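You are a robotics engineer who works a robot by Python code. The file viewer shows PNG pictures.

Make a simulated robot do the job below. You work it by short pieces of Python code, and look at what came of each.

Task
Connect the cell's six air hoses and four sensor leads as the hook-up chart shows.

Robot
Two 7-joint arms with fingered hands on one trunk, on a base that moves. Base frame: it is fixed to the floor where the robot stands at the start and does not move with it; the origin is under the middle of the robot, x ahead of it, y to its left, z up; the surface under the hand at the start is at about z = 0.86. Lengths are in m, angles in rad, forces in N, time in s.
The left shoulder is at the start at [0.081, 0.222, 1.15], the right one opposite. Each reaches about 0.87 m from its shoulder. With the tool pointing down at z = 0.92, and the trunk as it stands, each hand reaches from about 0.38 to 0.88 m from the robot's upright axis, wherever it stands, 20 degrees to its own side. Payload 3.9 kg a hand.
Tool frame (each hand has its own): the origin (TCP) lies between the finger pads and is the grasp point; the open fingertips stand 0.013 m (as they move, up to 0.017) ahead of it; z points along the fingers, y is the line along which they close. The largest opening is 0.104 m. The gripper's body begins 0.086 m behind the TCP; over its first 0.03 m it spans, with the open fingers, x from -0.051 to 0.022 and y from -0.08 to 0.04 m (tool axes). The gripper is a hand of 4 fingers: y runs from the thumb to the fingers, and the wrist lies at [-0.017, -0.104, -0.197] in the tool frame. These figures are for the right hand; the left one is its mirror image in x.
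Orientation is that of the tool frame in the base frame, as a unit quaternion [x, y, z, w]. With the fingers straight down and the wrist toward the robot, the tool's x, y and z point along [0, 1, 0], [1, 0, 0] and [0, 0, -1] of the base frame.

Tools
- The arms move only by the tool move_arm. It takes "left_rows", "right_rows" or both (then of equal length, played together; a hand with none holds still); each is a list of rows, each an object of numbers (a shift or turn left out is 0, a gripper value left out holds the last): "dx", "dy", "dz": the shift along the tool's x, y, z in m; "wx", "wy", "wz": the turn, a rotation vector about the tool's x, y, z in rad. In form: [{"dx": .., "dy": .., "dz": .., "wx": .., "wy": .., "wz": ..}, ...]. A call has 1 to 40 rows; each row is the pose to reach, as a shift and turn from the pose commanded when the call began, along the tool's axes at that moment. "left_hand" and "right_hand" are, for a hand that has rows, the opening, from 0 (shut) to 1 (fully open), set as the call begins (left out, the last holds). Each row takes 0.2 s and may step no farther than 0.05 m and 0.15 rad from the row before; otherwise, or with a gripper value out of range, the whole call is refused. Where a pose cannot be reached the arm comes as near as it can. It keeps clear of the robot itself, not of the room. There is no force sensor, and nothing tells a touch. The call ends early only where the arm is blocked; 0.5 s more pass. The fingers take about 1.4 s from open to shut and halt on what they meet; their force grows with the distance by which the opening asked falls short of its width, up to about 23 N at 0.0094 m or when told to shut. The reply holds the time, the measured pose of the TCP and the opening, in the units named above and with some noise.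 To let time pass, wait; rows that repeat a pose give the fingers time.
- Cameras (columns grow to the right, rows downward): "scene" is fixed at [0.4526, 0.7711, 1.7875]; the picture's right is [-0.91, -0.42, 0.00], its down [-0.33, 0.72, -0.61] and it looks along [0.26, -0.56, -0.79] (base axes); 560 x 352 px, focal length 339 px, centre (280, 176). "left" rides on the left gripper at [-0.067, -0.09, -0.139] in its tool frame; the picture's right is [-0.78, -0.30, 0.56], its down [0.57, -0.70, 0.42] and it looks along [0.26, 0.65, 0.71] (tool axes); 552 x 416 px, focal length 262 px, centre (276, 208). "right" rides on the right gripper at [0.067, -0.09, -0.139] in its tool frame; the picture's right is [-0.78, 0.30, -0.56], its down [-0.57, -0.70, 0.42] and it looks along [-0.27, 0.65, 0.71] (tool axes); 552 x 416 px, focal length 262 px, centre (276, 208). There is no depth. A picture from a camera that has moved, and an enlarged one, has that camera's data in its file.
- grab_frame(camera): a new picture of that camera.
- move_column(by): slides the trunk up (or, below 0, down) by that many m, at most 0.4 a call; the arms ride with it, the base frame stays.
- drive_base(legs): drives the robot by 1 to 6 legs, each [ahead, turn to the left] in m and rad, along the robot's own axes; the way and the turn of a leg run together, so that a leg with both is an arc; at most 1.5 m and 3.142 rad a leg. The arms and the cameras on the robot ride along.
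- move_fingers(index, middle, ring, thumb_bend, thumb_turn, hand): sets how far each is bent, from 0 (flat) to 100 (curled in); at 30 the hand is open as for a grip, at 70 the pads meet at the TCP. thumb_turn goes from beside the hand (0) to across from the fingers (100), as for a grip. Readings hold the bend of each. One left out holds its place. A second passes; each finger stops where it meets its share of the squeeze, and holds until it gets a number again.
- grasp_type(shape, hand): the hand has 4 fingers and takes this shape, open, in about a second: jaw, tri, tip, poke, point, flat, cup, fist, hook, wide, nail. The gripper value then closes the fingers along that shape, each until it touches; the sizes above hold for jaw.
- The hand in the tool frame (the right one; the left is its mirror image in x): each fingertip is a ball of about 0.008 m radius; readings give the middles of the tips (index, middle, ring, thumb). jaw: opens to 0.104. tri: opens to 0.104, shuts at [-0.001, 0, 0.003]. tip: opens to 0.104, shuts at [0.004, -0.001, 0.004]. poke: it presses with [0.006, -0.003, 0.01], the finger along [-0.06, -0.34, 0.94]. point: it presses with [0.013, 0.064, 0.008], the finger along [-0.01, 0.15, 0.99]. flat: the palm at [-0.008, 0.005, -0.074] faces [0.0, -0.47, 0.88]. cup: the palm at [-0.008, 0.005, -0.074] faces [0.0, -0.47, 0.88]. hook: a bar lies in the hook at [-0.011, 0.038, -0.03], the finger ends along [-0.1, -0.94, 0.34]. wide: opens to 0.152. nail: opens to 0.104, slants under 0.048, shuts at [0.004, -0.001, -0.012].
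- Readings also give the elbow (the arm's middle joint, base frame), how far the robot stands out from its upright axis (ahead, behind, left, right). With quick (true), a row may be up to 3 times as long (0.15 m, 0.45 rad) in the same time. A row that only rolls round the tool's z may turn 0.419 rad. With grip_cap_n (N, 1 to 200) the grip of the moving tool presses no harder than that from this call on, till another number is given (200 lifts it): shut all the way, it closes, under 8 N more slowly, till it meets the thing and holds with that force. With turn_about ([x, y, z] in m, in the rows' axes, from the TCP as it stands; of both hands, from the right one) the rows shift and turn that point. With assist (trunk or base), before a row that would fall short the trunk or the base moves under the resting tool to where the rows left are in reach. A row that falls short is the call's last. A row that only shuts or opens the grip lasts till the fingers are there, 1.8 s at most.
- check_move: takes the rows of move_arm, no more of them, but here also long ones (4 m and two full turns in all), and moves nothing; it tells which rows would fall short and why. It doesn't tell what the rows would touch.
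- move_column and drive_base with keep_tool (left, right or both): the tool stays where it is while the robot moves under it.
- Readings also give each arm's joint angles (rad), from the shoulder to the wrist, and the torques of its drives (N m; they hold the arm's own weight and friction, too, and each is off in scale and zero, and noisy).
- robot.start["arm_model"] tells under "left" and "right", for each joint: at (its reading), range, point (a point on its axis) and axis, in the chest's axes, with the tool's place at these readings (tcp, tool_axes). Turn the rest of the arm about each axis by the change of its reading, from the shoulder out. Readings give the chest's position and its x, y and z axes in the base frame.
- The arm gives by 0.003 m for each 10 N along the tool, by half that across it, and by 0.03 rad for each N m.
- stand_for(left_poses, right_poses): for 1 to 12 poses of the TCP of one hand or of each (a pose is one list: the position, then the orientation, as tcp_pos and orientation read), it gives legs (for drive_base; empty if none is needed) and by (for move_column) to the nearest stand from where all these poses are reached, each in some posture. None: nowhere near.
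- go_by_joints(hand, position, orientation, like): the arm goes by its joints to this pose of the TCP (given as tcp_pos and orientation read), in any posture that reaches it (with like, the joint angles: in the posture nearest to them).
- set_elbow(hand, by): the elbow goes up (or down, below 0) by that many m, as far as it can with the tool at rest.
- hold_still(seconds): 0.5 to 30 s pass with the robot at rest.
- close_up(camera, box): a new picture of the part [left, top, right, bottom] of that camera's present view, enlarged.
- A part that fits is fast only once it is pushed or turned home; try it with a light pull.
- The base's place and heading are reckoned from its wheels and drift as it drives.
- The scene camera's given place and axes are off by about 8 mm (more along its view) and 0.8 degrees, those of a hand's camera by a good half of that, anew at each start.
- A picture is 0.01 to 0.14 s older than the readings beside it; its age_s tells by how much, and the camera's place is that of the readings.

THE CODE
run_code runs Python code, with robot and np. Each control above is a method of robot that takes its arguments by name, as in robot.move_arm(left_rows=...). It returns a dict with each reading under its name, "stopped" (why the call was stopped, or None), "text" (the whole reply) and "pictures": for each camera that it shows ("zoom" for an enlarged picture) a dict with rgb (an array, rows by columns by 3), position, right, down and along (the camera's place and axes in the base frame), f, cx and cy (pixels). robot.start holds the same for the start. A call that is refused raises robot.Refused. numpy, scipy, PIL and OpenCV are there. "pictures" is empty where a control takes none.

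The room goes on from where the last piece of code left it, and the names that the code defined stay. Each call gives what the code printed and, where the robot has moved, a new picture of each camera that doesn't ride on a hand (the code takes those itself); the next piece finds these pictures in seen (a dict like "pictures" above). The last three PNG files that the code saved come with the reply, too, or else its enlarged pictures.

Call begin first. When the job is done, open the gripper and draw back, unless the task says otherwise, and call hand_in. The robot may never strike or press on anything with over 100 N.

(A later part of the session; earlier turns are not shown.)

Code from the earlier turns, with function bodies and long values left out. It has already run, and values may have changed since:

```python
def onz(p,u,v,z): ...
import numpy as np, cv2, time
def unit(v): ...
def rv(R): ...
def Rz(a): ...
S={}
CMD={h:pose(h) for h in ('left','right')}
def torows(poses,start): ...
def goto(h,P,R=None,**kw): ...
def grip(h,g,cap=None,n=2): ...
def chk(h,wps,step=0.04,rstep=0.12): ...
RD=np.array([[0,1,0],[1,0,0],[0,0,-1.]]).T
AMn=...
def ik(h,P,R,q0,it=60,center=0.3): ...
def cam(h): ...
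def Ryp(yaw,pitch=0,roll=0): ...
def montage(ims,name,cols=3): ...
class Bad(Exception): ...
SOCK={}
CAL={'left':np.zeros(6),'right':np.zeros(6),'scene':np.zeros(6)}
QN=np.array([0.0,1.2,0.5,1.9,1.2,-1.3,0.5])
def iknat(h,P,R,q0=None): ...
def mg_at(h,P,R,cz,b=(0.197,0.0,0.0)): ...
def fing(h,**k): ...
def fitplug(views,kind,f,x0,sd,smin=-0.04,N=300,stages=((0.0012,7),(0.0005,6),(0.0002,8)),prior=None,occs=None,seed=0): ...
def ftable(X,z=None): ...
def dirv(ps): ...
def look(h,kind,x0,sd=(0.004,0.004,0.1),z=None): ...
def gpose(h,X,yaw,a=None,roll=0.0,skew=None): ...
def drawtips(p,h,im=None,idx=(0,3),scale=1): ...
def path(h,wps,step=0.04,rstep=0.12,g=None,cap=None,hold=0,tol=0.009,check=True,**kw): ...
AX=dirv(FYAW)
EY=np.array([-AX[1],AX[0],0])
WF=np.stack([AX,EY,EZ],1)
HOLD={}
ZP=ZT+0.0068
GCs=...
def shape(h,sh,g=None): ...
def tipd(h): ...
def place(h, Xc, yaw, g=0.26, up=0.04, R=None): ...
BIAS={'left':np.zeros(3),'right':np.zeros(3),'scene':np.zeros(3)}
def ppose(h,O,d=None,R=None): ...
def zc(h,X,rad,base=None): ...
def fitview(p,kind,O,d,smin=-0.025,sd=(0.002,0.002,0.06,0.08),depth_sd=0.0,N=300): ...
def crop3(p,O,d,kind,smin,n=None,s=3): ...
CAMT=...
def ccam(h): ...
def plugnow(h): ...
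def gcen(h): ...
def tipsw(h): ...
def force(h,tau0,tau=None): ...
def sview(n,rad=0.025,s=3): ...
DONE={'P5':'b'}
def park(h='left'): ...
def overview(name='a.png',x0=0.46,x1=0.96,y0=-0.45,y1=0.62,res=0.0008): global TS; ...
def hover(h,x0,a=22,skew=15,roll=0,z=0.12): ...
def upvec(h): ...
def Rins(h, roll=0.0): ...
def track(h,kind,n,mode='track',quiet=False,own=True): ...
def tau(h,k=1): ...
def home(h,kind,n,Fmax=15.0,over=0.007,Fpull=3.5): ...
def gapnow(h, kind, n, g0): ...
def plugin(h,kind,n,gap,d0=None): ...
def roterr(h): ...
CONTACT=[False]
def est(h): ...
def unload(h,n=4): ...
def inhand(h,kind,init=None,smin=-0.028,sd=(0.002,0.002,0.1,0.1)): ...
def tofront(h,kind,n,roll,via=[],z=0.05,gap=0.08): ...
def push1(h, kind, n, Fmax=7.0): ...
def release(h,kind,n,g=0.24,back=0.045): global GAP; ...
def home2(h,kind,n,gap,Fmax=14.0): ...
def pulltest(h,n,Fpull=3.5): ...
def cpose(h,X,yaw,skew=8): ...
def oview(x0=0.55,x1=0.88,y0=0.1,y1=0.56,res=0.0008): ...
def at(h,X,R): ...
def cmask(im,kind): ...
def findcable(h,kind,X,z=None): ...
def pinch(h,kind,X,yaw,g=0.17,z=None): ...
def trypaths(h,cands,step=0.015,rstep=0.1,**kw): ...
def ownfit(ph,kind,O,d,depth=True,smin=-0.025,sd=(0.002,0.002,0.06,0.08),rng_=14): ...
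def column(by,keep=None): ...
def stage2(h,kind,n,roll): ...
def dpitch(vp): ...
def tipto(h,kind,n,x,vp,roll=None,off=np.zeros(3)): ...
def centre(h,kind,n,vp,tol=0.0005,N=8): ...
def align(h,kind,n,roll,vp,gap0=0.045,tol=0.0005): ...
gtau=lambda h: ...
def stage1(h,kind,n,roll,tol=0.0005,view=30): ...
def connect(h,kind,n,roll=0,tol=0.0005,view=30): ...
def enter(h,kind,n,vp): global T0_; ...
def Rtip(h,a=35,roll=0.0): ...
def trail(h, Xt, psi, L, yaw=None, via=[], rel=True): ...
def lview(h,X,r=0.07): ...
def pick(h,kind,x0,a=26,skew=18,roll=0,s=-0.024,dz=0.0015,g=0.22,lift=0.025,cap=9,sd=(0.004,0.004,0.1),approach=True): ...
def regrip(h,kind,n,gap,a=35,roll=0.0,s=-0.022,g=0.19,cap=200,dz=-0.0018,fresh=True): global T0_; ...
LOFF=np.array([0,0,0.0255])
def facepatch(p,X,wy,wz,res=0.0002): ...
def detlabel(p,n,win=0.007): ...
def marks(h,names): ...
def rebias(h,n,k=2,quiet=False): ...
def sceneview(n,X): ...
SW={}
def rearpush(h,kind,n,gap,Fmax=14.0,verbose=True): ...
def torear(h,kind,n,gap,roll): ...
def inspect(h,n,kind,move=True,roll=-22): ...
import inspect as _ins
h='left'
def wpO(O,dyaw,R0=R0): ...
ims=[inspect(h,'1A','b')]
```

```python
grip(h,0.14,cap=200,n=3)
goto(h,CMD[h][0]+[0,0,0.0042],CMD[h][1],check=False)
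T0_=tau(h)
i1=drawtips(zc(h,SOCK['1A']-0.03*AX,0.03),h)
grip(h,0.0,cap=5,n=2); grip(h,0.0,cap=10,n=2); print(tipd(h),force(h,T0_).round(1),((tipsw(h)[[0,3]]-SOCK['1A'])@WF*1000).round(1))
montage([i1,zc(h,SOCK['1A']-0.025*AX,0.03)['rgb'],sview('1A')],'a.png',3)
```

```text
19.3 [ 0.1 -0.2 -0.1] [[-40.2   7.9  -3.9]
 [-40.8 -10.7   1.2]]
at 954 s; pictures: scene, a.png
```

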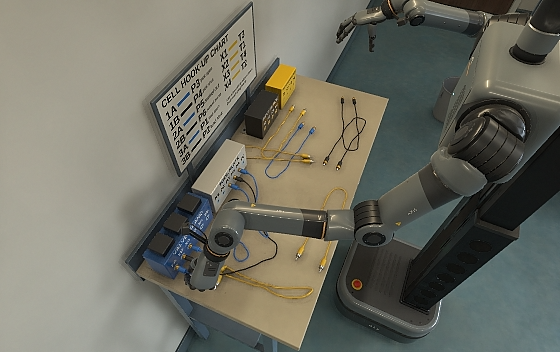

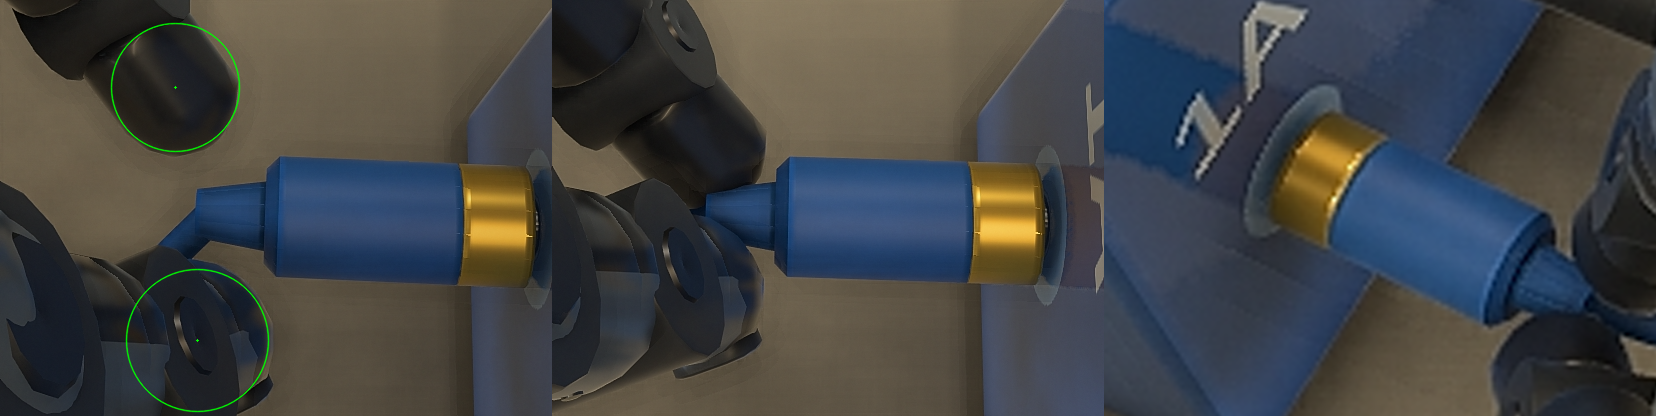

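```python
im,gap,ok=rearpush(h,'b','1A',-0.0008); print(gap,ok)
unload(h); CONTACT[0]=False
ims=[im]+release(h,'b','1A',g=0.17)[:1]
ims.append(inspect(h,'1A','b'))
montage(ims,'a.png',3)
```

```text
gap/dir/F -1.1/(-0,5)/0 -0.8/(-0,5)/3 -0.3/(-2,7)/8 -1.3/(0,0)/9 -0.5/(-0,1)/10 0.1/(-1,4)/13 -0.4/(-1,5)/14 -0.5/(-1,3)/13 -0.6/(-1,2)/13 0.3/(-1,2)/15 F [14.7 -0.7  3.5] sc 0.54
0.0003073056068942505 True
bias [0.2 1.  2.8] 2 maxres 0.03
SEAT 1A [ 0.7 -0.5  1.5] [-2.5  8.5] sc 0.46
INSPECT 1A gap 0.18 dir [-1.  3.] sc 0.55
at 966 s; pictures: scene, a.png
```

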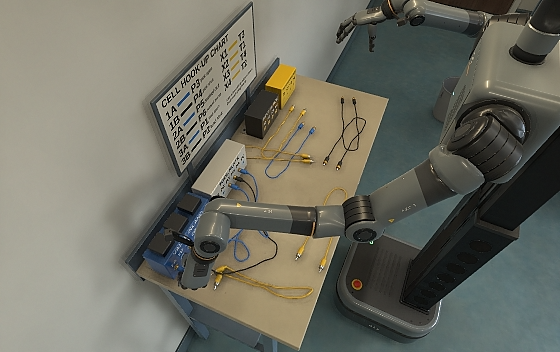

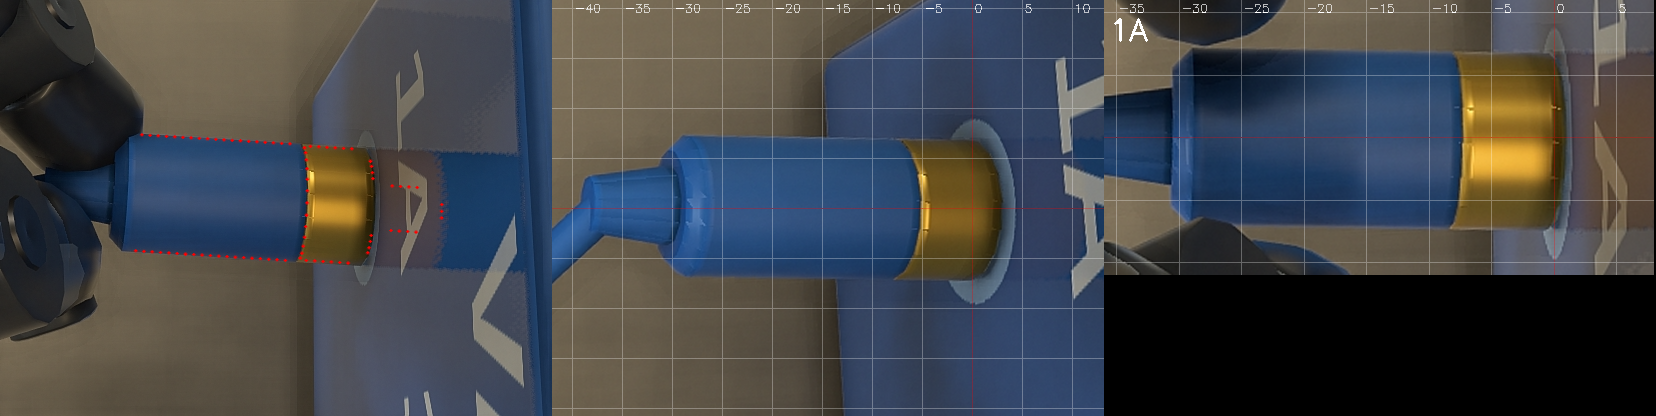

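```python
DONE['1A']='b'
park(); shape(h,'nail',0.26); overview()
```

```text
at 973 s; pictures: scene, a.png
```

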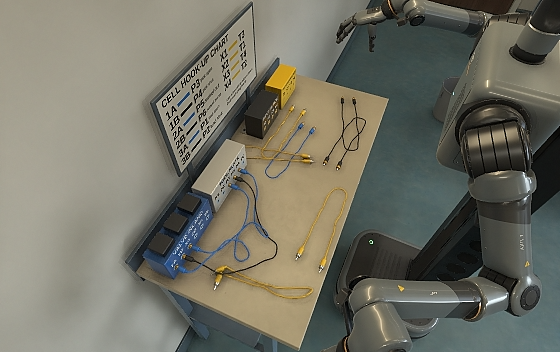

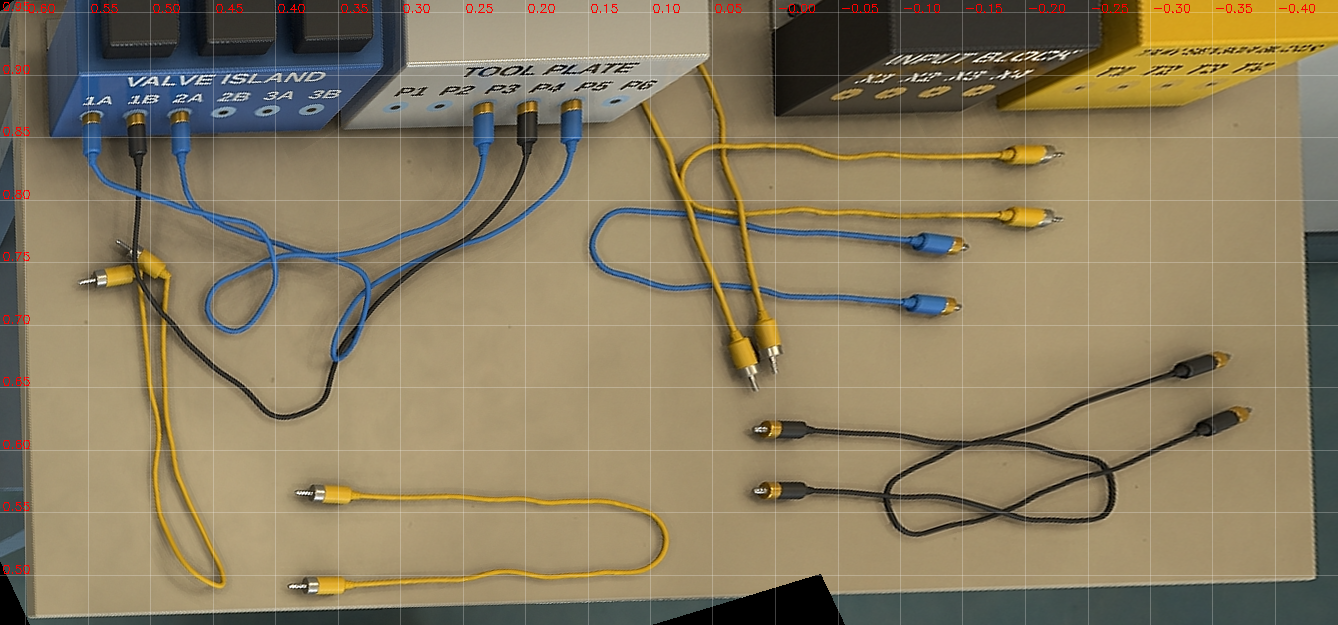

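```python
column(0.05)
kw=dict(a=np.radians(26),skew=np.radians(18))
for x0 in ([0.617,0.0,90],[0.568,0,90],[0.665,-0.34,-70],[0.622,-0.355,-65],[0.715,-0.125,-90],[0.763,-0.13,-90]):
    P,R=gpose(h,np.r_[x0[:2],ZP],np.radians(x0[2]),**kw)
    r=robot.check_move(left_rows=torows([(P,R)],CMD[h]))
    print(x0,r['text'][:420].replace('\n',' | '))
im=zc('scene',[0.58,-0.18,ZP],0.11)['rgb']; montage([im],'a.png',1)
```

```text
[0.617, 0.0, 90] left hand would fall short: row 1 (row 1: the arm would meet the robot's body; short by 0.345 m and 1.204 rad; the last pose is in reach with the trunk moved by -0.1 m; with assist the robot looks for a place from which the rows are in reach) | left fingertips at the last pose, as now bent (base frame): [[0.597, 0.0, 0.869], [0.63, -0.024, 0.89], [0.64, -0.043, 0.889], [0.64, 0.005, 0.866]]
[0.568, 0, 90] left hand would fall short: row 1 (row 1: the arm would meet the robot's body; short by 0.337 m and 1.204 rad; another posture of the arm reaches the last pose; with assist the robot looks for a place from which the rows are in reach) | left fingertips at the last pose, as now bent (base frame): [[0.548, 0.0, 0.869], [0.581, -0.024, 0.89], [0.591, -0.043, 0.889], [0.591, 0.005, 0.866]]
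[0.665, -0.34, -70] left hand would fall short: row 1 (row 1: joint 3, 4 at its end (1 is at the shoulder); short by 0.777 m and 0.401 rad; no clear posture reaches the last pose from here; with assist the robot looks for a place from which the rows are in reach) | left fingertips at the last pose, as now bent (base frame): [[0.687, -0.33, 0.868], [0.648, -0.318, 0.89], [0.632, -0.304, 0.889], [0.648, -0.349, 0.865]]
[0.622, -0.355, -65] left hand would fall short: row 1 (row 1: joint 3, 4 at its end (1 is at the shoulder); short by 0.795 m and 0.384 rad; no clear posture reaches the last pose from here; with assist the robot looks for a place from which the rows are in reach) | left fingertips at the last pose, as now bent (base frame): [[0.643, -0.343, 0.868], [0.604, -0.335, 0.89], [0.587, -0.323, 0.888], [0.606, -0.366, 0.865]]
[0.715, -0.125, -90] every row is in reach | left fingertips at the last pose, as now bent (base frame): [[0.738, -0.122, 0.868], [0.706, -0.098, 0.89], [0.696, -0.079, 0.889], [0.695, -0.127, 0.865]]
[0.763, -0.13, -90] every row is in reach | left fingertips at the last pose, as now bent (base frame): [[0.786, -0.127, 0.868], [0.754, -0.103, 0.89], [0.744, -0.084, 0.889], [0.743, -0.132, 0.865]]
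at 975 s; pictures: scene, a.png
```

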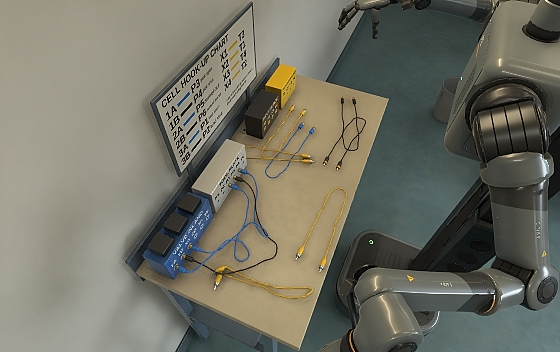

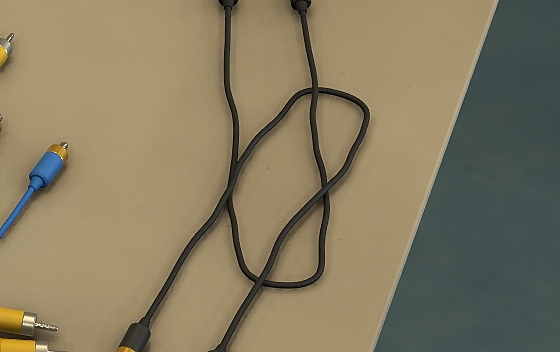

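```python
r_='right'
print(CMD[r_][0],np.degrees(rv(CMD[r_][1]@RD.T)).round(0),S['right_joint angles'],BIAS,GCs)
shape(r_,'nail',0.26)
P,R=hover(r_,[0.58,-0.17,np.radians(90)],a=26,skew=18,z=0.10)
print(chk(r_,[(P,R)],0.045,0.14)[:300])
path(r_,[(P,R)],step=0.03)
ims=[ccam(r_)['rgb']]+[zc(r_,[x,y,ZP],0.03)['rgb'] for x,y in ((0.607,-0.155),(0.582,-0.265),(0.55,-0.18),(0.565,-0.088))]
montage(ims,'a.png',3)
```

```text
[ 0.66 -0.33  1.18] [  1. -10.  10.] [-0.38, 1.124, 0.312, 2.487, 0.909, -1.093, 0.476] {'left': array([0.0001, 0.0017, 0.003 ]), 'right': array([0., 0., 0.]), 'scene': array([0., 0., 0.])} {'tip': array([-0.004 , -0.0005,  0.0035]), 'nail': array([-0.0038, -0.0005, -0.013 ]), 'tri': array([0.001 , 0.    , 0.0035])}
every row is in reach
right fingertips at the last pose, as now bent (base frame): [[0.601, -0.201, 0.969], [0.569, -0.225, 0.99], [0.559, -0.244, 0.99], [0.558, -0.197, 0.966]]
at 981 s; pictures: scene, a.png
```

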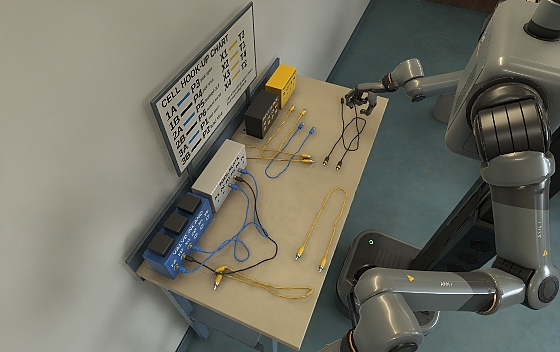

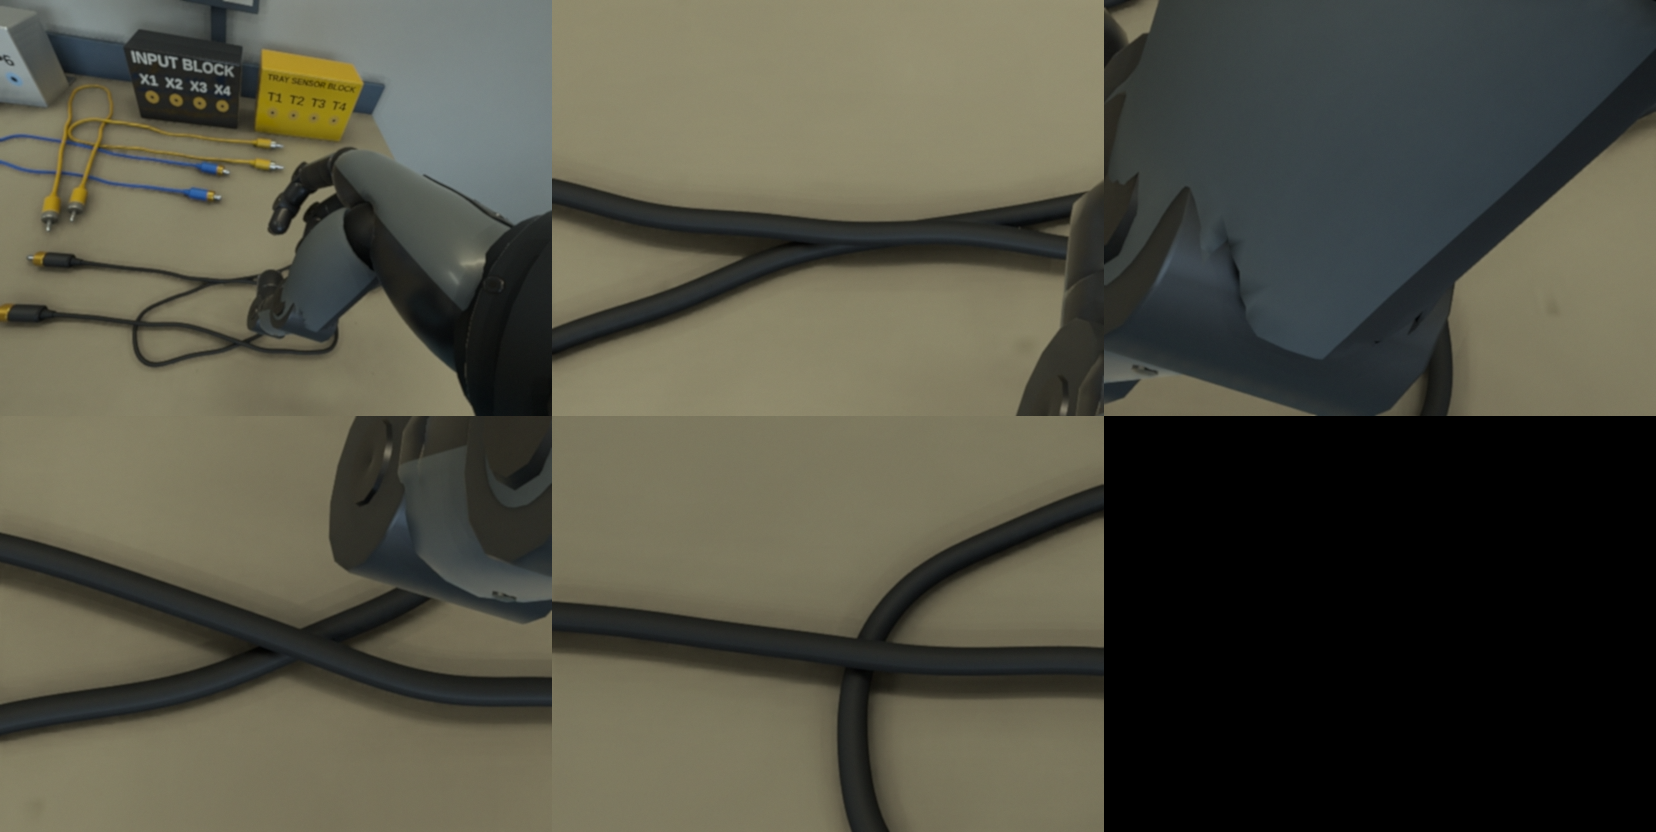

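```python
goto(r_,CMD[r_][0]+[0,-0.11,0],None,step=0.03)
ims=[ccam(r_)['rgb'],zc(r_,[0.582,-0.265,ZP],0.03)['rgb']]
montage(ims,'a.png',2)
```

```text
at 982 s; pictures: scene, a.png
```

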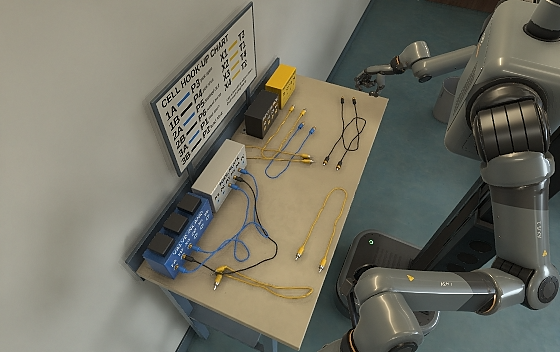

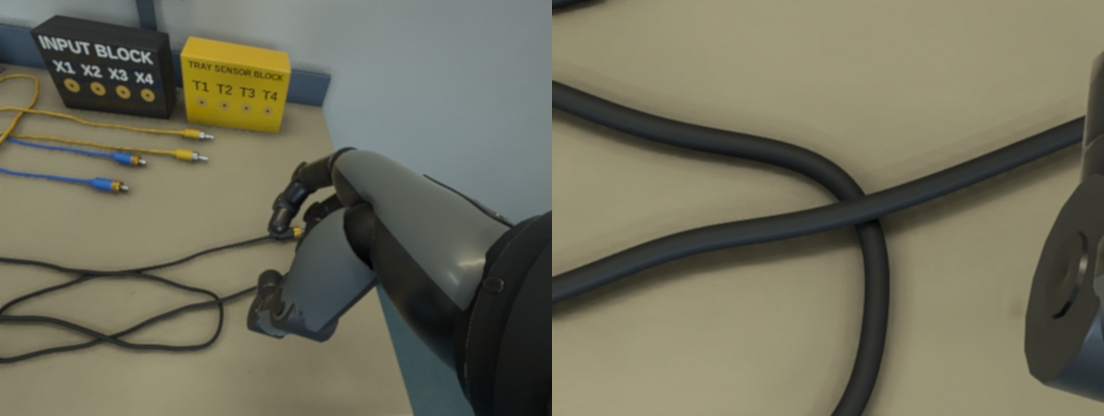

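```python
def reach(hh,X,yaw,z=ZP):
    P,R=gpose(hh,np.r_[X[:2],z],np.radians(yaw),**kw)
    t=robot.check_move(**{hh+'_rows':torows([(P,R)],CMD[hh])})['text']
    return 'ok' if 'every row' in t else ('alt' if 'another posture' in t else ('trunk' if 'trunk moved' in t else 'no'))
print(QN)
for X in ([0.62,0.14],[0.66,0.2],[0.62,0.08]):
    for yaw in (-150,-170,175,160,30,15,0):
        o=[]
        for hh in ('left','right'):
            P,R=gpose(hh,np.r_[X,ZP],np.radians(yaw),**kw)
            q,e,mg=iknat(hh,P,R,np.array(S[hh+'_joint angles']) if hh=='right' else None)
            o.append('%s e%.3f mg%.2f %s'%(hh[0],e,mg,reach(hh,X,yaw)))
        print(X,yaw,o)
```

```text
[ 0.   1.2  0.5  1.9  1.2 -1.3  0.5]
[0.62, 0.14] -150 ['l e0.000 mg0.73 ok', 'r e0.000 mg0.27 ok']
[0.62, 0.14] -170 ['l e0.000 mg0.89 ok', 'r e0.000 mg0.56 ok']
[0.62, 0.14] 175 ['l e0.000 mg0.84 ok', 'r e0.000 mg0.69 ok']
[0.62, 0.14] 160 ['l e0.000 mg0.73 ok', 'r e0.000 mg0.75 ok']
[0.62, 0.14] 30 ['l e0.010 mg0.00 alt', 'r e0.000 mg0.01 trunk']
[0.62, 0.14] 15 ['l e0.000 mg0.14 ok', 'r e0.115 mg0.00 trunk']
[0.62, 0.14] 0 ['l e0.000 mg0.26 ok', 'r e1.410 mg0.00 trunk']
[0.66, 0.2] -150 ['l e0.000 mg0.92 ok', 'r e0.071 mg0.16 trunk']
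[0.66, 0.2] -170 ['l e0.000 mg0.85 ok', 'r e0.020 mg0.10 trunk']
[0.66, 0.2] 175 ['l e0.000 mg0.73 ok', 'r e0.000 mg0.39 ok']
[0.66, 0.2] 160 ['l e0.000 mg0.62 ok', 'r e0.000 mg0.53 ok']
[0.66, 0.2] 30 ['l e0.000 mg0.06 ok', 'r e0.327 mg0.00 trunk']
[0.66, 0.2] 15 ['l e0.000 mg0.23 ok', 'r e0.271 mg0.00 no']
[0.66, 0.2] 0 ['l e0.000 mg0.32 ok', 'r e0.287 mg0.00 no']
[0.62, 0.08] -150 ['l e0.000 mg0.72 ok', 'r e0.000 mg0.55 ok']
[0.62, 0.08] -170 ['l e0.000 mg0.87 ok', 'r e0.000 mg0.73 ok']
[0.62, 0.08] 175 ['l e0.000 mg0.89 ok', 'r e0.000 mg0.85 ok']
[0.62, 0.08] 160 ['l e0.000 mg0.78 ok', 'r e0.000 mg0.91 ok']
[0.62, 0.08] 30 ['l e0.049 mg0.00 alt', 'r e0.000 mg0.14 alt']
[0.62, 0.08] 15 ['l e0.000 mg0.01 alt', 'r e0.000 mg0.01 trunk']
[0.62, 0.08] 0 ['l e0.000 mg0.19 ok', 'r e0.090 mg0.00 trunk']
at 982 s; pictures: scene
```

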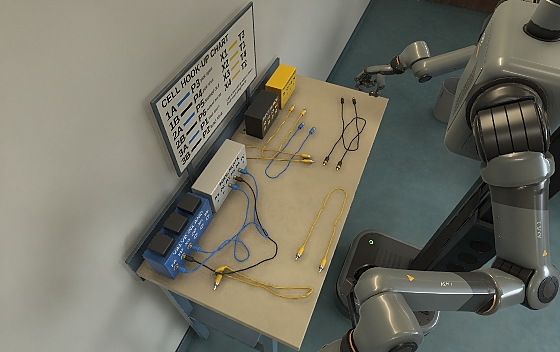

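```python
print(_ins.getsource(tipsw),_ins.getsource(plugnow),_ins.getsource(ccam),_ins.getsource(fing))
x0=[0.617,0.0,np.radians(90)]
path(r_,[hover(r_,x0,a=26,skew=18,z=0.10),hover(r_,x0,a=26,skew=18,z=0.04)],step=0.03,g=0.22,cap=200,hold=2)
x,sc,im=look(r_,'k',np.array(x0)); print(x,np.degrees(x[2]),sc)
xs,scs=fitplug([zc('scene',[x0[0],x0[1],ZP],0.04)],'k',lambda X:ftable(X,None),np.array(x0),(0.004,0.004,0.1)); print(xs,scs)
montage([im,drawtips(ccam(r_),r_)],'a.png',2)
```

```text
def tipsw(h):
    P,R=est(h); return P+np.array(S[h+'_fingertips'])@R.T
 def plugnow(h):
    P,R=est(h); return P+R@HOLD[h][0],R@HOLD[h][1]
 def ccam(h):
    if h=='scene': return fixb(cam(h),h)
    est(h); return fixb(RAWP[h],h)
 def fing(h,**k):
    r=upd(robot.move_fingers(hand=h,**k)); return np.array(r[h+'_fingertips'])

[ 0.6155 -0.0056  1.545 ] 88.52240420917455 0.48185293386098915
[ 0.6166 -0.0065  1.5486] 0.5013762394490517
at 985 s; pictures: scene, a.png
```

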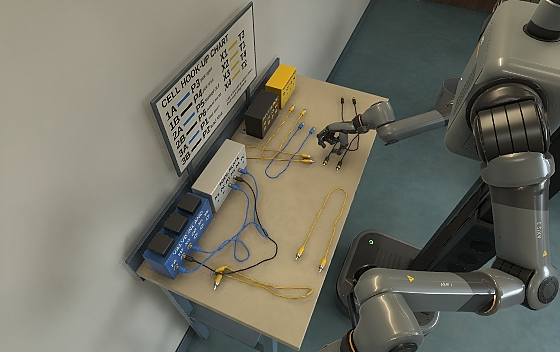

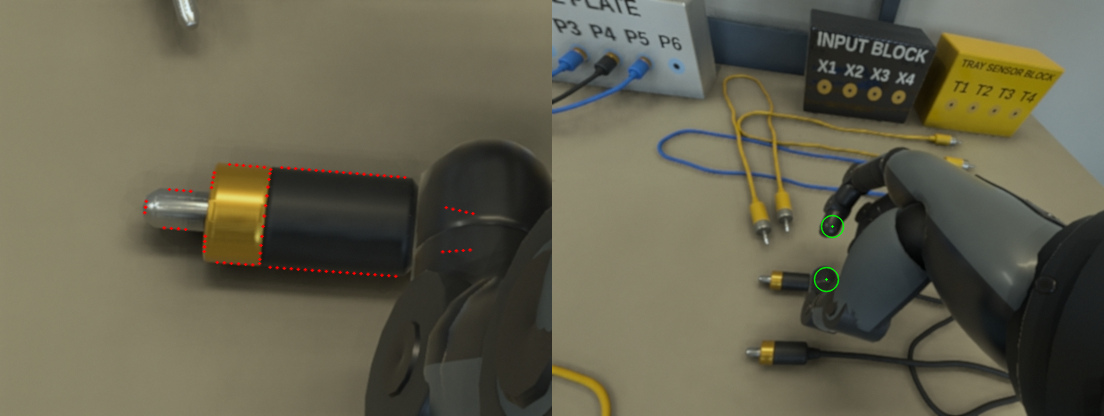

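```python
try:
    ims=pick(r_,'k',x,g=0.21); montage(ims+[ccam(r_)['rgb']],'a.png',2)
except Bad as e: print('BAD',e)
```

```text
seen [ 0.6137 -0.0053] 88.5 sc 0.49
  down [ 0.3 -3.6 10.5] [10.9 10. ]
  down [ 1.2 -4.5  9.2] [9.3 9.1]
  down [-0.7  0.5  1.3] [2.6 0. ]
  closed 25.4 [3.2 0.9]
inhand sc 0.39 O_tool [ 19.7 -11.5  -0.4] d_tool [ 0.83 -0.46  0.32] yaw,pitch [98.3  4.5] grip s -20.7 tips above axis 5.2 tipd 26.2
at 994 s; pictures: scene, a.png
```

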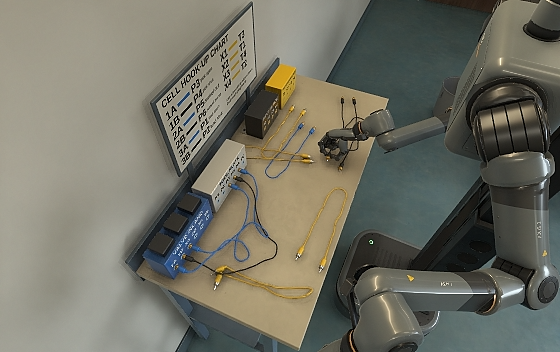

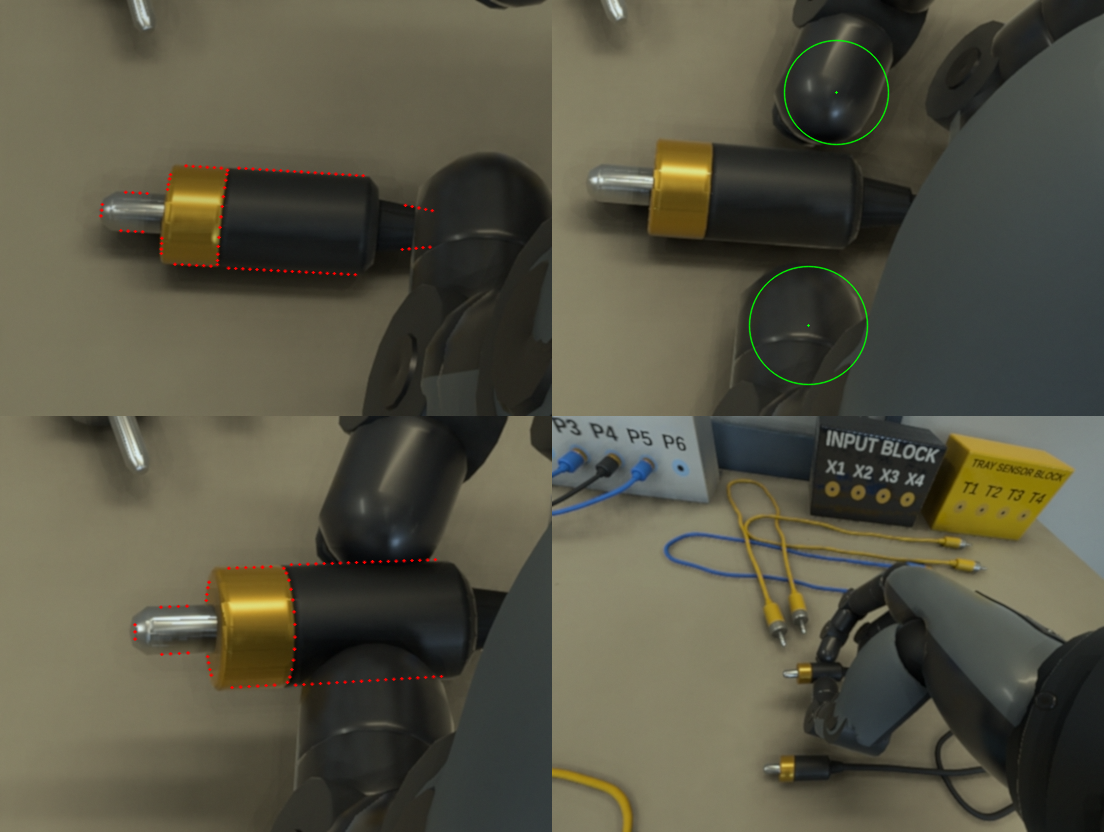

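```python
def handover(hh,X,yaw,z=0.93,g=0.24):
    P0,R0=CMD[hh]; O0,d0=plugnow(hh); y0=np.degrees(np.arctan2(d0[1],d0[0])); dy=(yaw-y0+180)%360-180
    f=lambda O,a: ppose(hh,np.array(O),None,Rz(np.radians(a))@R0)
    O1=np.r_[X,z]+0.015*dirv(np.radians(yaw))
    path(hh,[f([O0[0],O0[1],z],0),f(0.5*(O1+np.r_[O0[:2],z]),dy/2),f(O1,dy)],step=0.02,rstep=0.09)
    place(hh,np.array(X),np.radians(yaw),g=g)
handover(r_,[0.635,0.14],178)
i1=ccam(r_)['rgb']
path(r_,[(CMD[r_][0]+[0,0,0.06],CMD[r_][1]),(np.array([0.60,-0.40,1.12]),Ryp(10,0))],step=0.035)
overview()
```

```text
at 1007 s; pictures: scene, a.png
```

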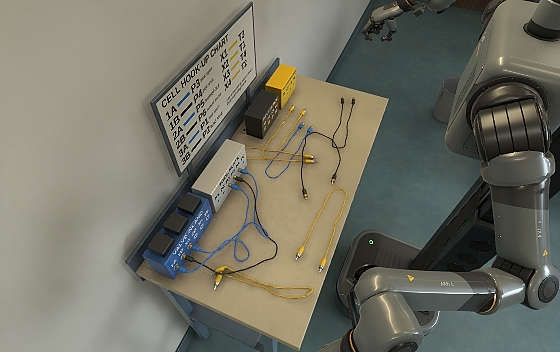

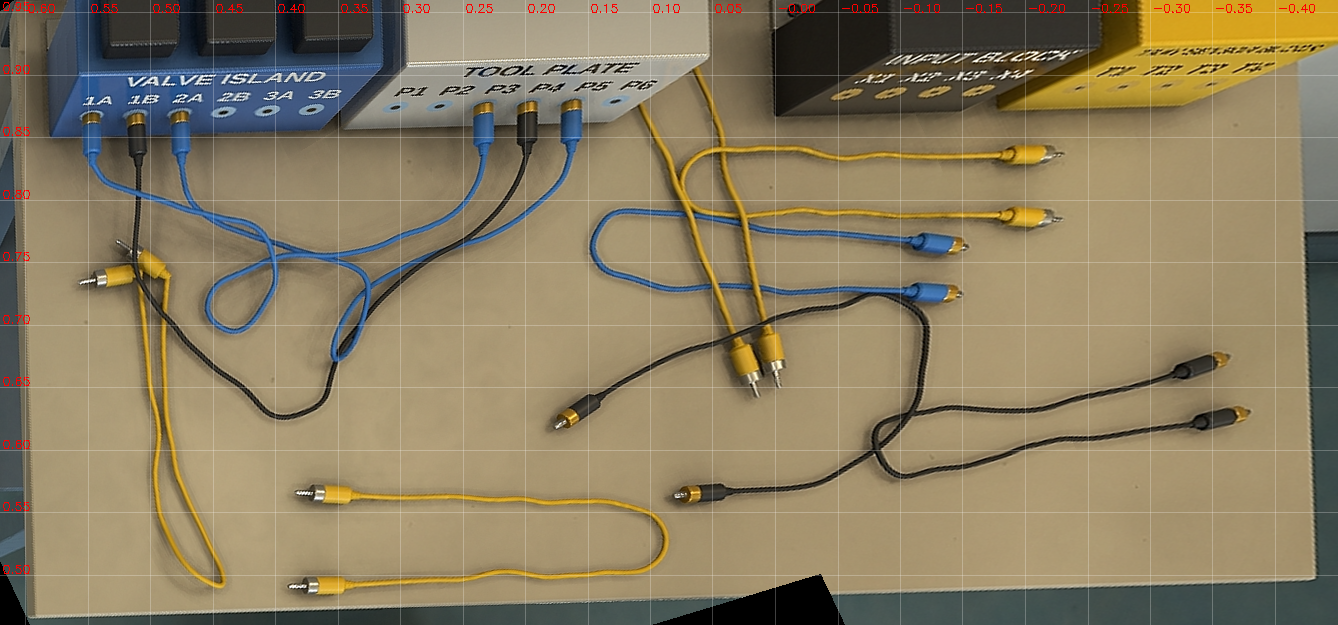

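```python
x0=[0.633,0.16,np.radians(125)]
P,R=gpose(h,np.r_[x0[:2],ZP],x0[2],**kw); print(iknat(h,P,R)[1:],reach(h,x0,125))
for n in ('P6','2B'):
  for roll in (0,8,15,22):
    for vp in (0,6):
        P,R=tipto(h,'k',n,0.005,vp,roll)
        C=P+R@CAMT[h][0]; 
        print(n,roll,vp,'cam',((C-SOCK[n])@WF*1000).round(0),'z %.3f'%C[2],'mg %.2f'%iknat(h,P,R)[2])
montage([zc('scene',[0.61,-0.09,ZP],0.05)['rgb']],'a.png',1)
```

```text
(np.float64(1.7772239894833365e-16), np.float64(0.49190020117245914)) alt
P6 0 0 cam [ 12. -79. 141.] z 1.042 mg 0.19
P6 0 6 cam [ -4. -79. 141.] z 1.042 mg 0.16
P6 8 0 cam [ 12. -98. 129.] z 1.030 mg 0.00
P6 8 6 cam [ -2. -98. 129.] z 1.030 mg 0.00
P6 15 0 cam [  12. -113.  116.] z 1.017 mg 0.00
P6 15 6 cam [  -1. -113.  116.] z 1.017 mg 0.00
P6 22 0 cam [  12. -127.  102.] z 1.002 mg 0.00
P6 22 6 cam [   1. -127.  102.] z 1.002 mg 0.00
2B 0 0 cam [ 12. -79. 141.] z 1.042 mg 0.58
2B 0 6 cam [ -4. -79. 141.] z 1.042 mg 0.55
2B 8 0 cam [ 12. -98. 129.] z 1.030 mg 0.57
2B 8 6 cam [ -2. -98. 129.] z 1.030 mg 0.54
2B 15 0 cam [  12. -113.  116.] z 1.017 mg 0.51
2B 15 6 cam [  -1. -113.  116.] z 1.017 mg 0.44
2B 22 0 cam [  12. -127.  102.] z 1.003 mg 0.36
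2B 22 6 cam [   1. -127.  102.] z 1.003 mg 0.28
at 1007 s; pictures: scene, a.png
```

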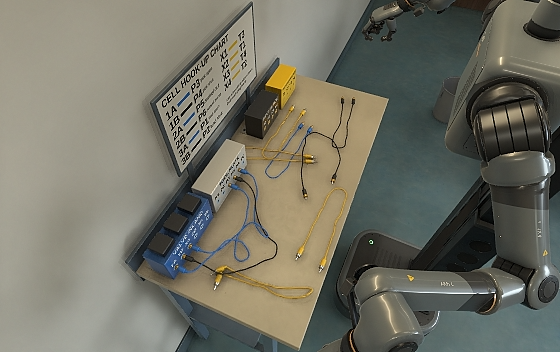

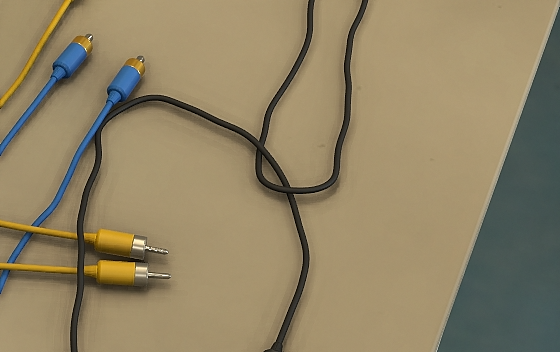

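```python
HOLD[h]=(np.array([-0.0253,-0.0118,-0.0005]),unit([-0.88,-0.36,0.31]))
for n,roll in (('P6',8),('P6',15)):
    P,R=tipto(h,'k',n,0.005,5,roll)
    for cz in (1.15,1.2,1.25,1.3,1.37,1.45):
        q,e,mg,_=ik(h,np.array(P)-[0.197,0,cz],R,QN,it=80); print(n,roll,cz,'%.3f %.2f'%(e,mg),np.round(q,2))
print(AMn[h]['lo'].round(2),AMn[h]['hi'].round(2))
for by in (0,-0.1,-0.2,-0.3,-0.4,-0.5):
    o=[]
    for n,roll in (('2B',15),('3B',15),('P1',-22),('P6',15),('X1',-22),('X4',-10),('T1',-22),('T4',-22),('T4',0)):
        P,R=tipto(h,'k',n,0.005,5,roll); o.append('%s/%d %.2f'%(n,roll,max(mg_at(h,P,R,cz,(0.197,by,0)) for cz in (1.25,1.33))))
    print(by,o)
```

```text
P6 8 1.15 0.000 0.02 [ 0.78 -0.25 -0.14  1.01 -0.88 -1.99  2.32]
P6 8 1.2 0.000 0.08 [ 0.74 -0.22 -0.21  0.93 -0.79 -1.93  2.44]
P6 8 1.25 0.000 0.15 [ 0.73 -0.19 -0.3   0.81 -0.68 -1.86  2.56]
P6 8 1.3 0.000 0.24 [ 0.77 -0.15 -0.43  0.64 -0.5  -1.77  2.71]
P6 8 1.37 0.017 0.00 [ 1.08 -0.1  -1.91  0.32  1.12 -1.5   3.  ]
P6 8 1.45 0.070 0.00 [ 0.93 -0.25 -2.36  0.03  1.51 -1.36  2.87]
P6 15 1.15 0.000 0.02 [ 0.8  -0.26 -0.15  0.9  -0.97 -1.99  2.35]
P6 15 1.2 0.000 0.07 [ 0.78 -0.23 -0.23  0.8  -0.86 -1.94  2.48]
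P6 15 1.25 0.000 0.13 [ 0.79 -0.2  -0.33  0.66 -0.71 -1.87  2.63]
P6 15 1.3 0.000 0.17 [ 0.88 -0.13 -0.72  0.46 -0.24 -1.8   2.83]
P6 15 1.37 0.047 0.00 [ 1.02 -0.28 -2.34  0.03  1.46 -1.52  2.92]
P6 15 1.45 0.087 0.00 [ 0.92 -0.27 -2.42  0.03  1.5  -1.45  2.86]
[-1.15 -0.4  -2.57  0.03 -2.86 -2.01 -3.  ] [2.97 2.57 2.57 2.51 2.86 2.01 3.  ]
0 ['2B/15 0.57', '3B/15 0.50', 'P1/-22 0.43', 'P6/15 0.16', 'X1/-22 0.16', 'X4/-10 -1.00', 'T1/-22 -1.00', 'T4/-22 -1.00', 'T4/0 -1.00']
-0.1 ['2B/15 0.61', '3B/15 0.59', 'P1/-22 0.53', 'P6/15 0.32', 'X1/-22 0.27', 'X4/-10 0.05', 'T1/-22 -1.00', 'T4/-22 -1.00', 'T4/0 -1.00']
-0.2 ['2B/15 0.60', '3B/15 0.68', 'P1/-22 0.68', 'P6/15 0.46', 'X1/-22 0.37', 'X4/-10 0.20', 'T1/-22 0.20', 'T4/-22 -1.00', 'T4/0 -1.00']
-0.3 ['2B/15 -1.00', '3B/15 0.40', 'P1/-22 0.69', 'P6/15 0.55', 'X1/-22 0.41', 'X4/-10 0.35', 'T1/-22 0.29', 'T4/-22 0.19', 'T4/0 -1.00']
-0.4 ['2B/15 -1.00', '3B/15 -1.00', 'P1/-22 -1.00', 'P6/15 0.62', 'X1/-22 0.49', 'X4/-10 0.40', 'T1/-22 0.39', 'T4/-22 0.29', 'T4/0 0.17']
-0.5 ['2B/15 -1.00', '3B/15 -1.00', 'P1/-22 -1.00', 'P6/15 0.54', 'X1/-22 0.62', 'X4/-10 0.49', 'T1/-22 0.44', 'T4/-22 0.39', 'T4/0 0.33']
at 1007 s; pictures: none, as the robot has not moved
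```

```python
print({k:v for k,v in S.items() if not k.startswith(('left','right','pictures','text'))})
print(CAL,LOFF,AX,EY,SW.keys())
ps=cam('scene'); print(onz(ps,449,118,0.0),onz(ps,440,85,0.3))
```

```text
{'stopped': None, 'clock': 1007.4, 'trunk travel left (down, up)': [-0.822, 0.118], 'robot x, y, heading': [0.194, 0.001, -0.007], 'stands out': [0.467, 0.235, 0.717, 0.526], 'chest position': [0.1966, -0.0003, 1.37], 'chest axes': [[1.0, -0.0057, 0.0], [0.0057, 1.0, 0.0001], [0.0, -0.0001, 1.0]]}
{'left': array([ 0.0042,  0.0045, -0.004 , -0.0044, -0.0013,  0.    ]), 'right': array([ 0.0024, -0.0014, -0.0087, -0.0002,  0.0058,  0.0028]), 'scene': array([ 0.0038, -0.0098, -0.0045, -0.0131,  0.0067, -0.0099])} [0.     0.     0.0255] [0.9996 0.027  0.    ] [-0.027   0.9996  0.    ] dict_keys(['1A', '3A', 'P2', 'P6', 'X2', 'T3'])
[ 0.0857 -1.5402  0.    ] [ 0.2521 -1.4751  0.3   ]
at 1007 s; pictures: none, as the robot has not moved
```

```python
x0=[0.633,0.16,np.radians(125)]
w=[hover(h,[0.55,0.45,np.radians(-70)],a=26,skew=18,z=0.15),hover(h,[0.6,0.28,np.radians(-160)],a=26,skew=18,z=0.14),hover(h,x0,a=26,skew=18,z=0.10)]
print(chk(h,w,0.045,0.14)[:200])
path(h,w,step=0.04)
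try:
    ims=pick(h,'k',x0,sd=(0.006,0.006,0.12)); montage(ims+[ccam(h)['rgb']],'a.png',2)
except Bad as e: print('BAD',e)
```

```text
left hand would fall short: row 28 (row 28: the arm would meet the robot's body; short by 0.007 m and 2.478 rad; another posture of the arm reaches the last pose; with assist the robot looks for a pla
seen [0.6301 0.1574] 123.2 sc 0.51
  down [1.6 0.9 5.1] [6.4 3.9]
  down [ 1.9 -0.5  5.7] [6.9 4.4]
  down [1.2 0.6 4.5] [5.1 3.8]
  closed 26.9 [5.3 3.3]
inhand sc 0.40 O_tool [-20.2 -12.    0.8] d_tool [-0.82 -0.43  0.38] yaw,pitch [115.9   1.3] grip s -21.9 tips above axis 4.8 tipd 24.4
at 1025 s; pictures: scene, a.png
```

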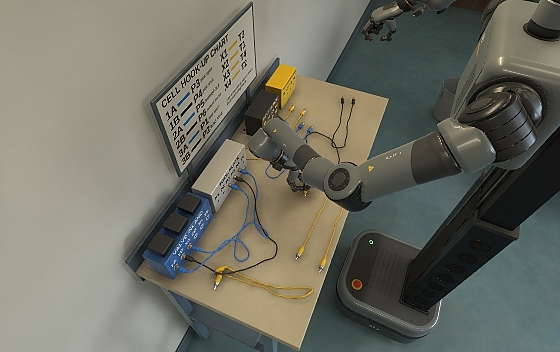

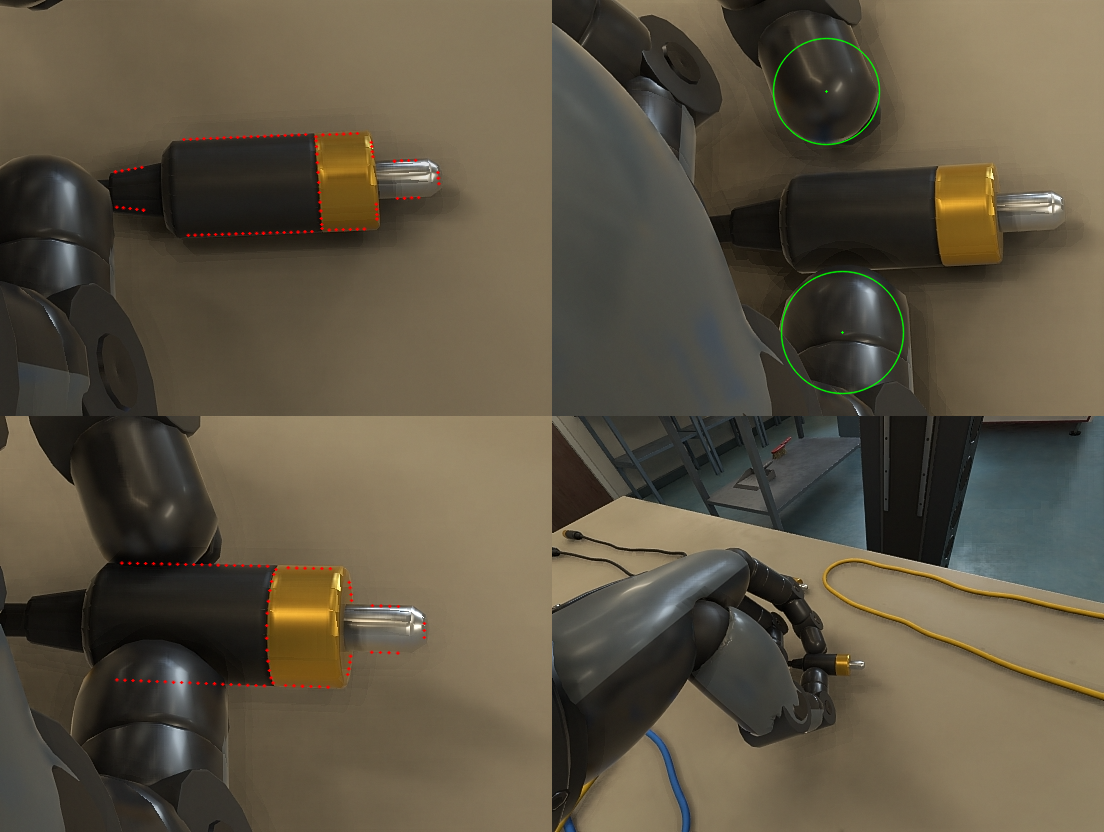

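```python
def carry(h,pts,step=0.02,rstep=0.1):
    # pts: [(O, absolute unwrapped yaw in deg)], starting from the present yaw (unwrapped to the first point)
    P0,R0=CMD[h]; O0,d0=plugnow(h); y0=np.degrees(np.arctan2(d0[1],d0[0])); y0+=360*round((pts[0][1]-y0)/360)
    path(h,[ppose(h,np.array(O,float),None,Rz(np.radians(y-y0))@R0) for O,y in pts],step=step,rstep=rstep)
BIAS[h]=np.array([0.001,0.001,0.001])
O0,d0=plugnow(h)
carry(h,[([O0[0],O0[1],0.98],-244),([0.63,0.17,1.0],-170),([0.64,0.22,1.0],-90),([0.68,0.33,1.0],-10)])
column(-0.05,keep='left')
tofront(h,'k','2B',15)
im,sc=inhand(h,'k')
overview('b.png')
montage([im,ccam(h)['rgb']],'a.png',2)
```

```text
inhand sc 0.44 O_tool [-15.8  -1.6  13.3] d_tool [-0.89 -0.29  0.34] yaw,pitch [9.2 6. ] grip s -18.2 tips above axis 16.3 tipd 24.8
at 1040 s; pictures: scene, b.png, a.png
```

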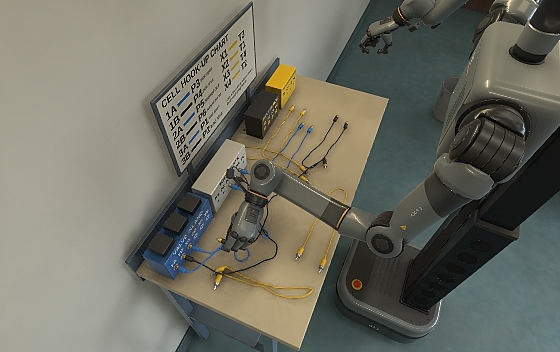

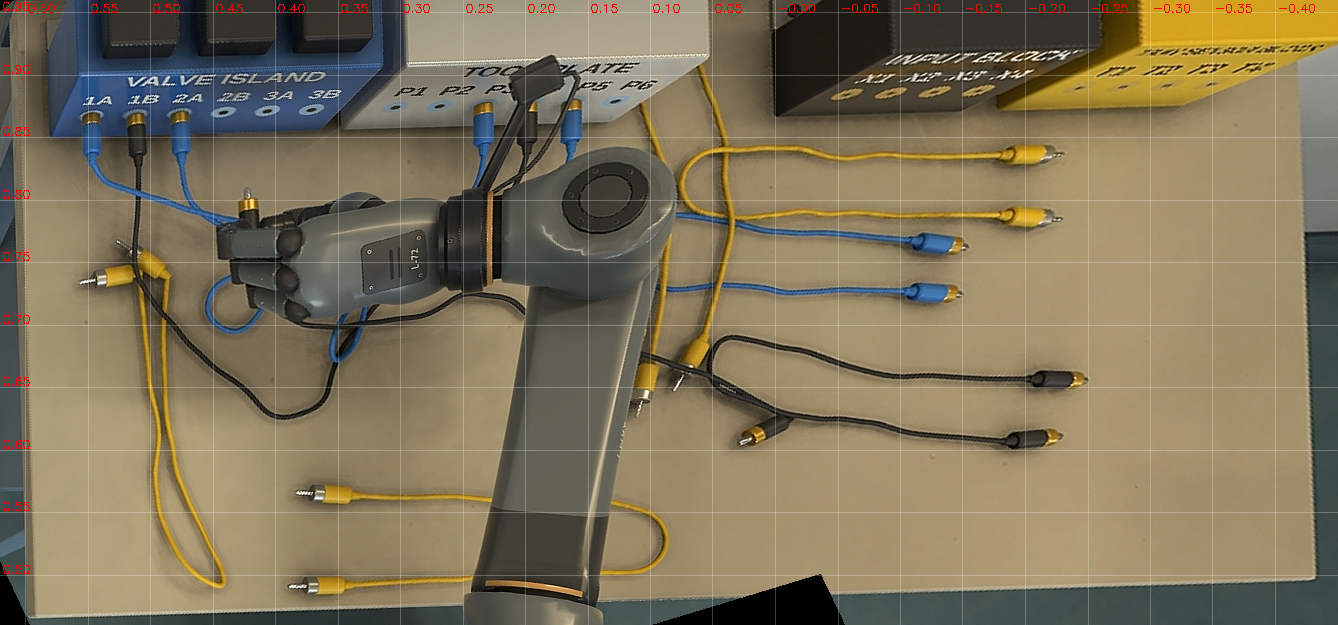

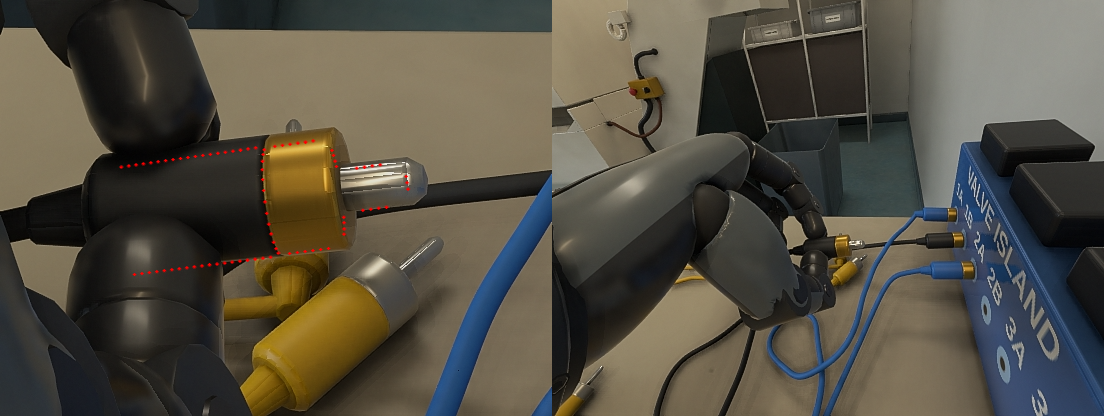

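```python
HOLD[h]=(np.array([-0.0202,-0.012,0.0008]),unit([-0.82,-0.43,0.38]))
P1=CMD[h][0].copy()
goto(h,P1+[-0.03,-0.04,0.03],None)
im,sc=inhand(h,'k')
O,d=plugnow(h); ps,ns=sceneview('2B',O)
ph=zc(h,O-0.006*d,0.03); Os,ds,s2=fitview(ps,'k',O,d,smin=-0.016,sd=(0.0015,0.0015,0.03,0.03)); print((Os-O)@WF*1000,np.degrees(ds@WF),np.degrees(d@WF),s2)
montage([im,ccam(h)['rgb'],crop3(ps,Os,ds,'k',-0.016,'2B')],'a.png',3)
```

```text
inhand sc 0.53 O_tool [-22.6 -11.5  -2.7] d_tool [-0.89 -0.34  0.31] yaw,pitch [6.  6.7] grip s -22.0 tips above axis 2.3 tipd 24.8
[-0.1654  1.2418 -0.383 ] [56.4649  6.351   7.3609] [56.7287  4.4315  6.7101] 0.6267649265870612
at 1042 s; pictures: scene, a.png
```

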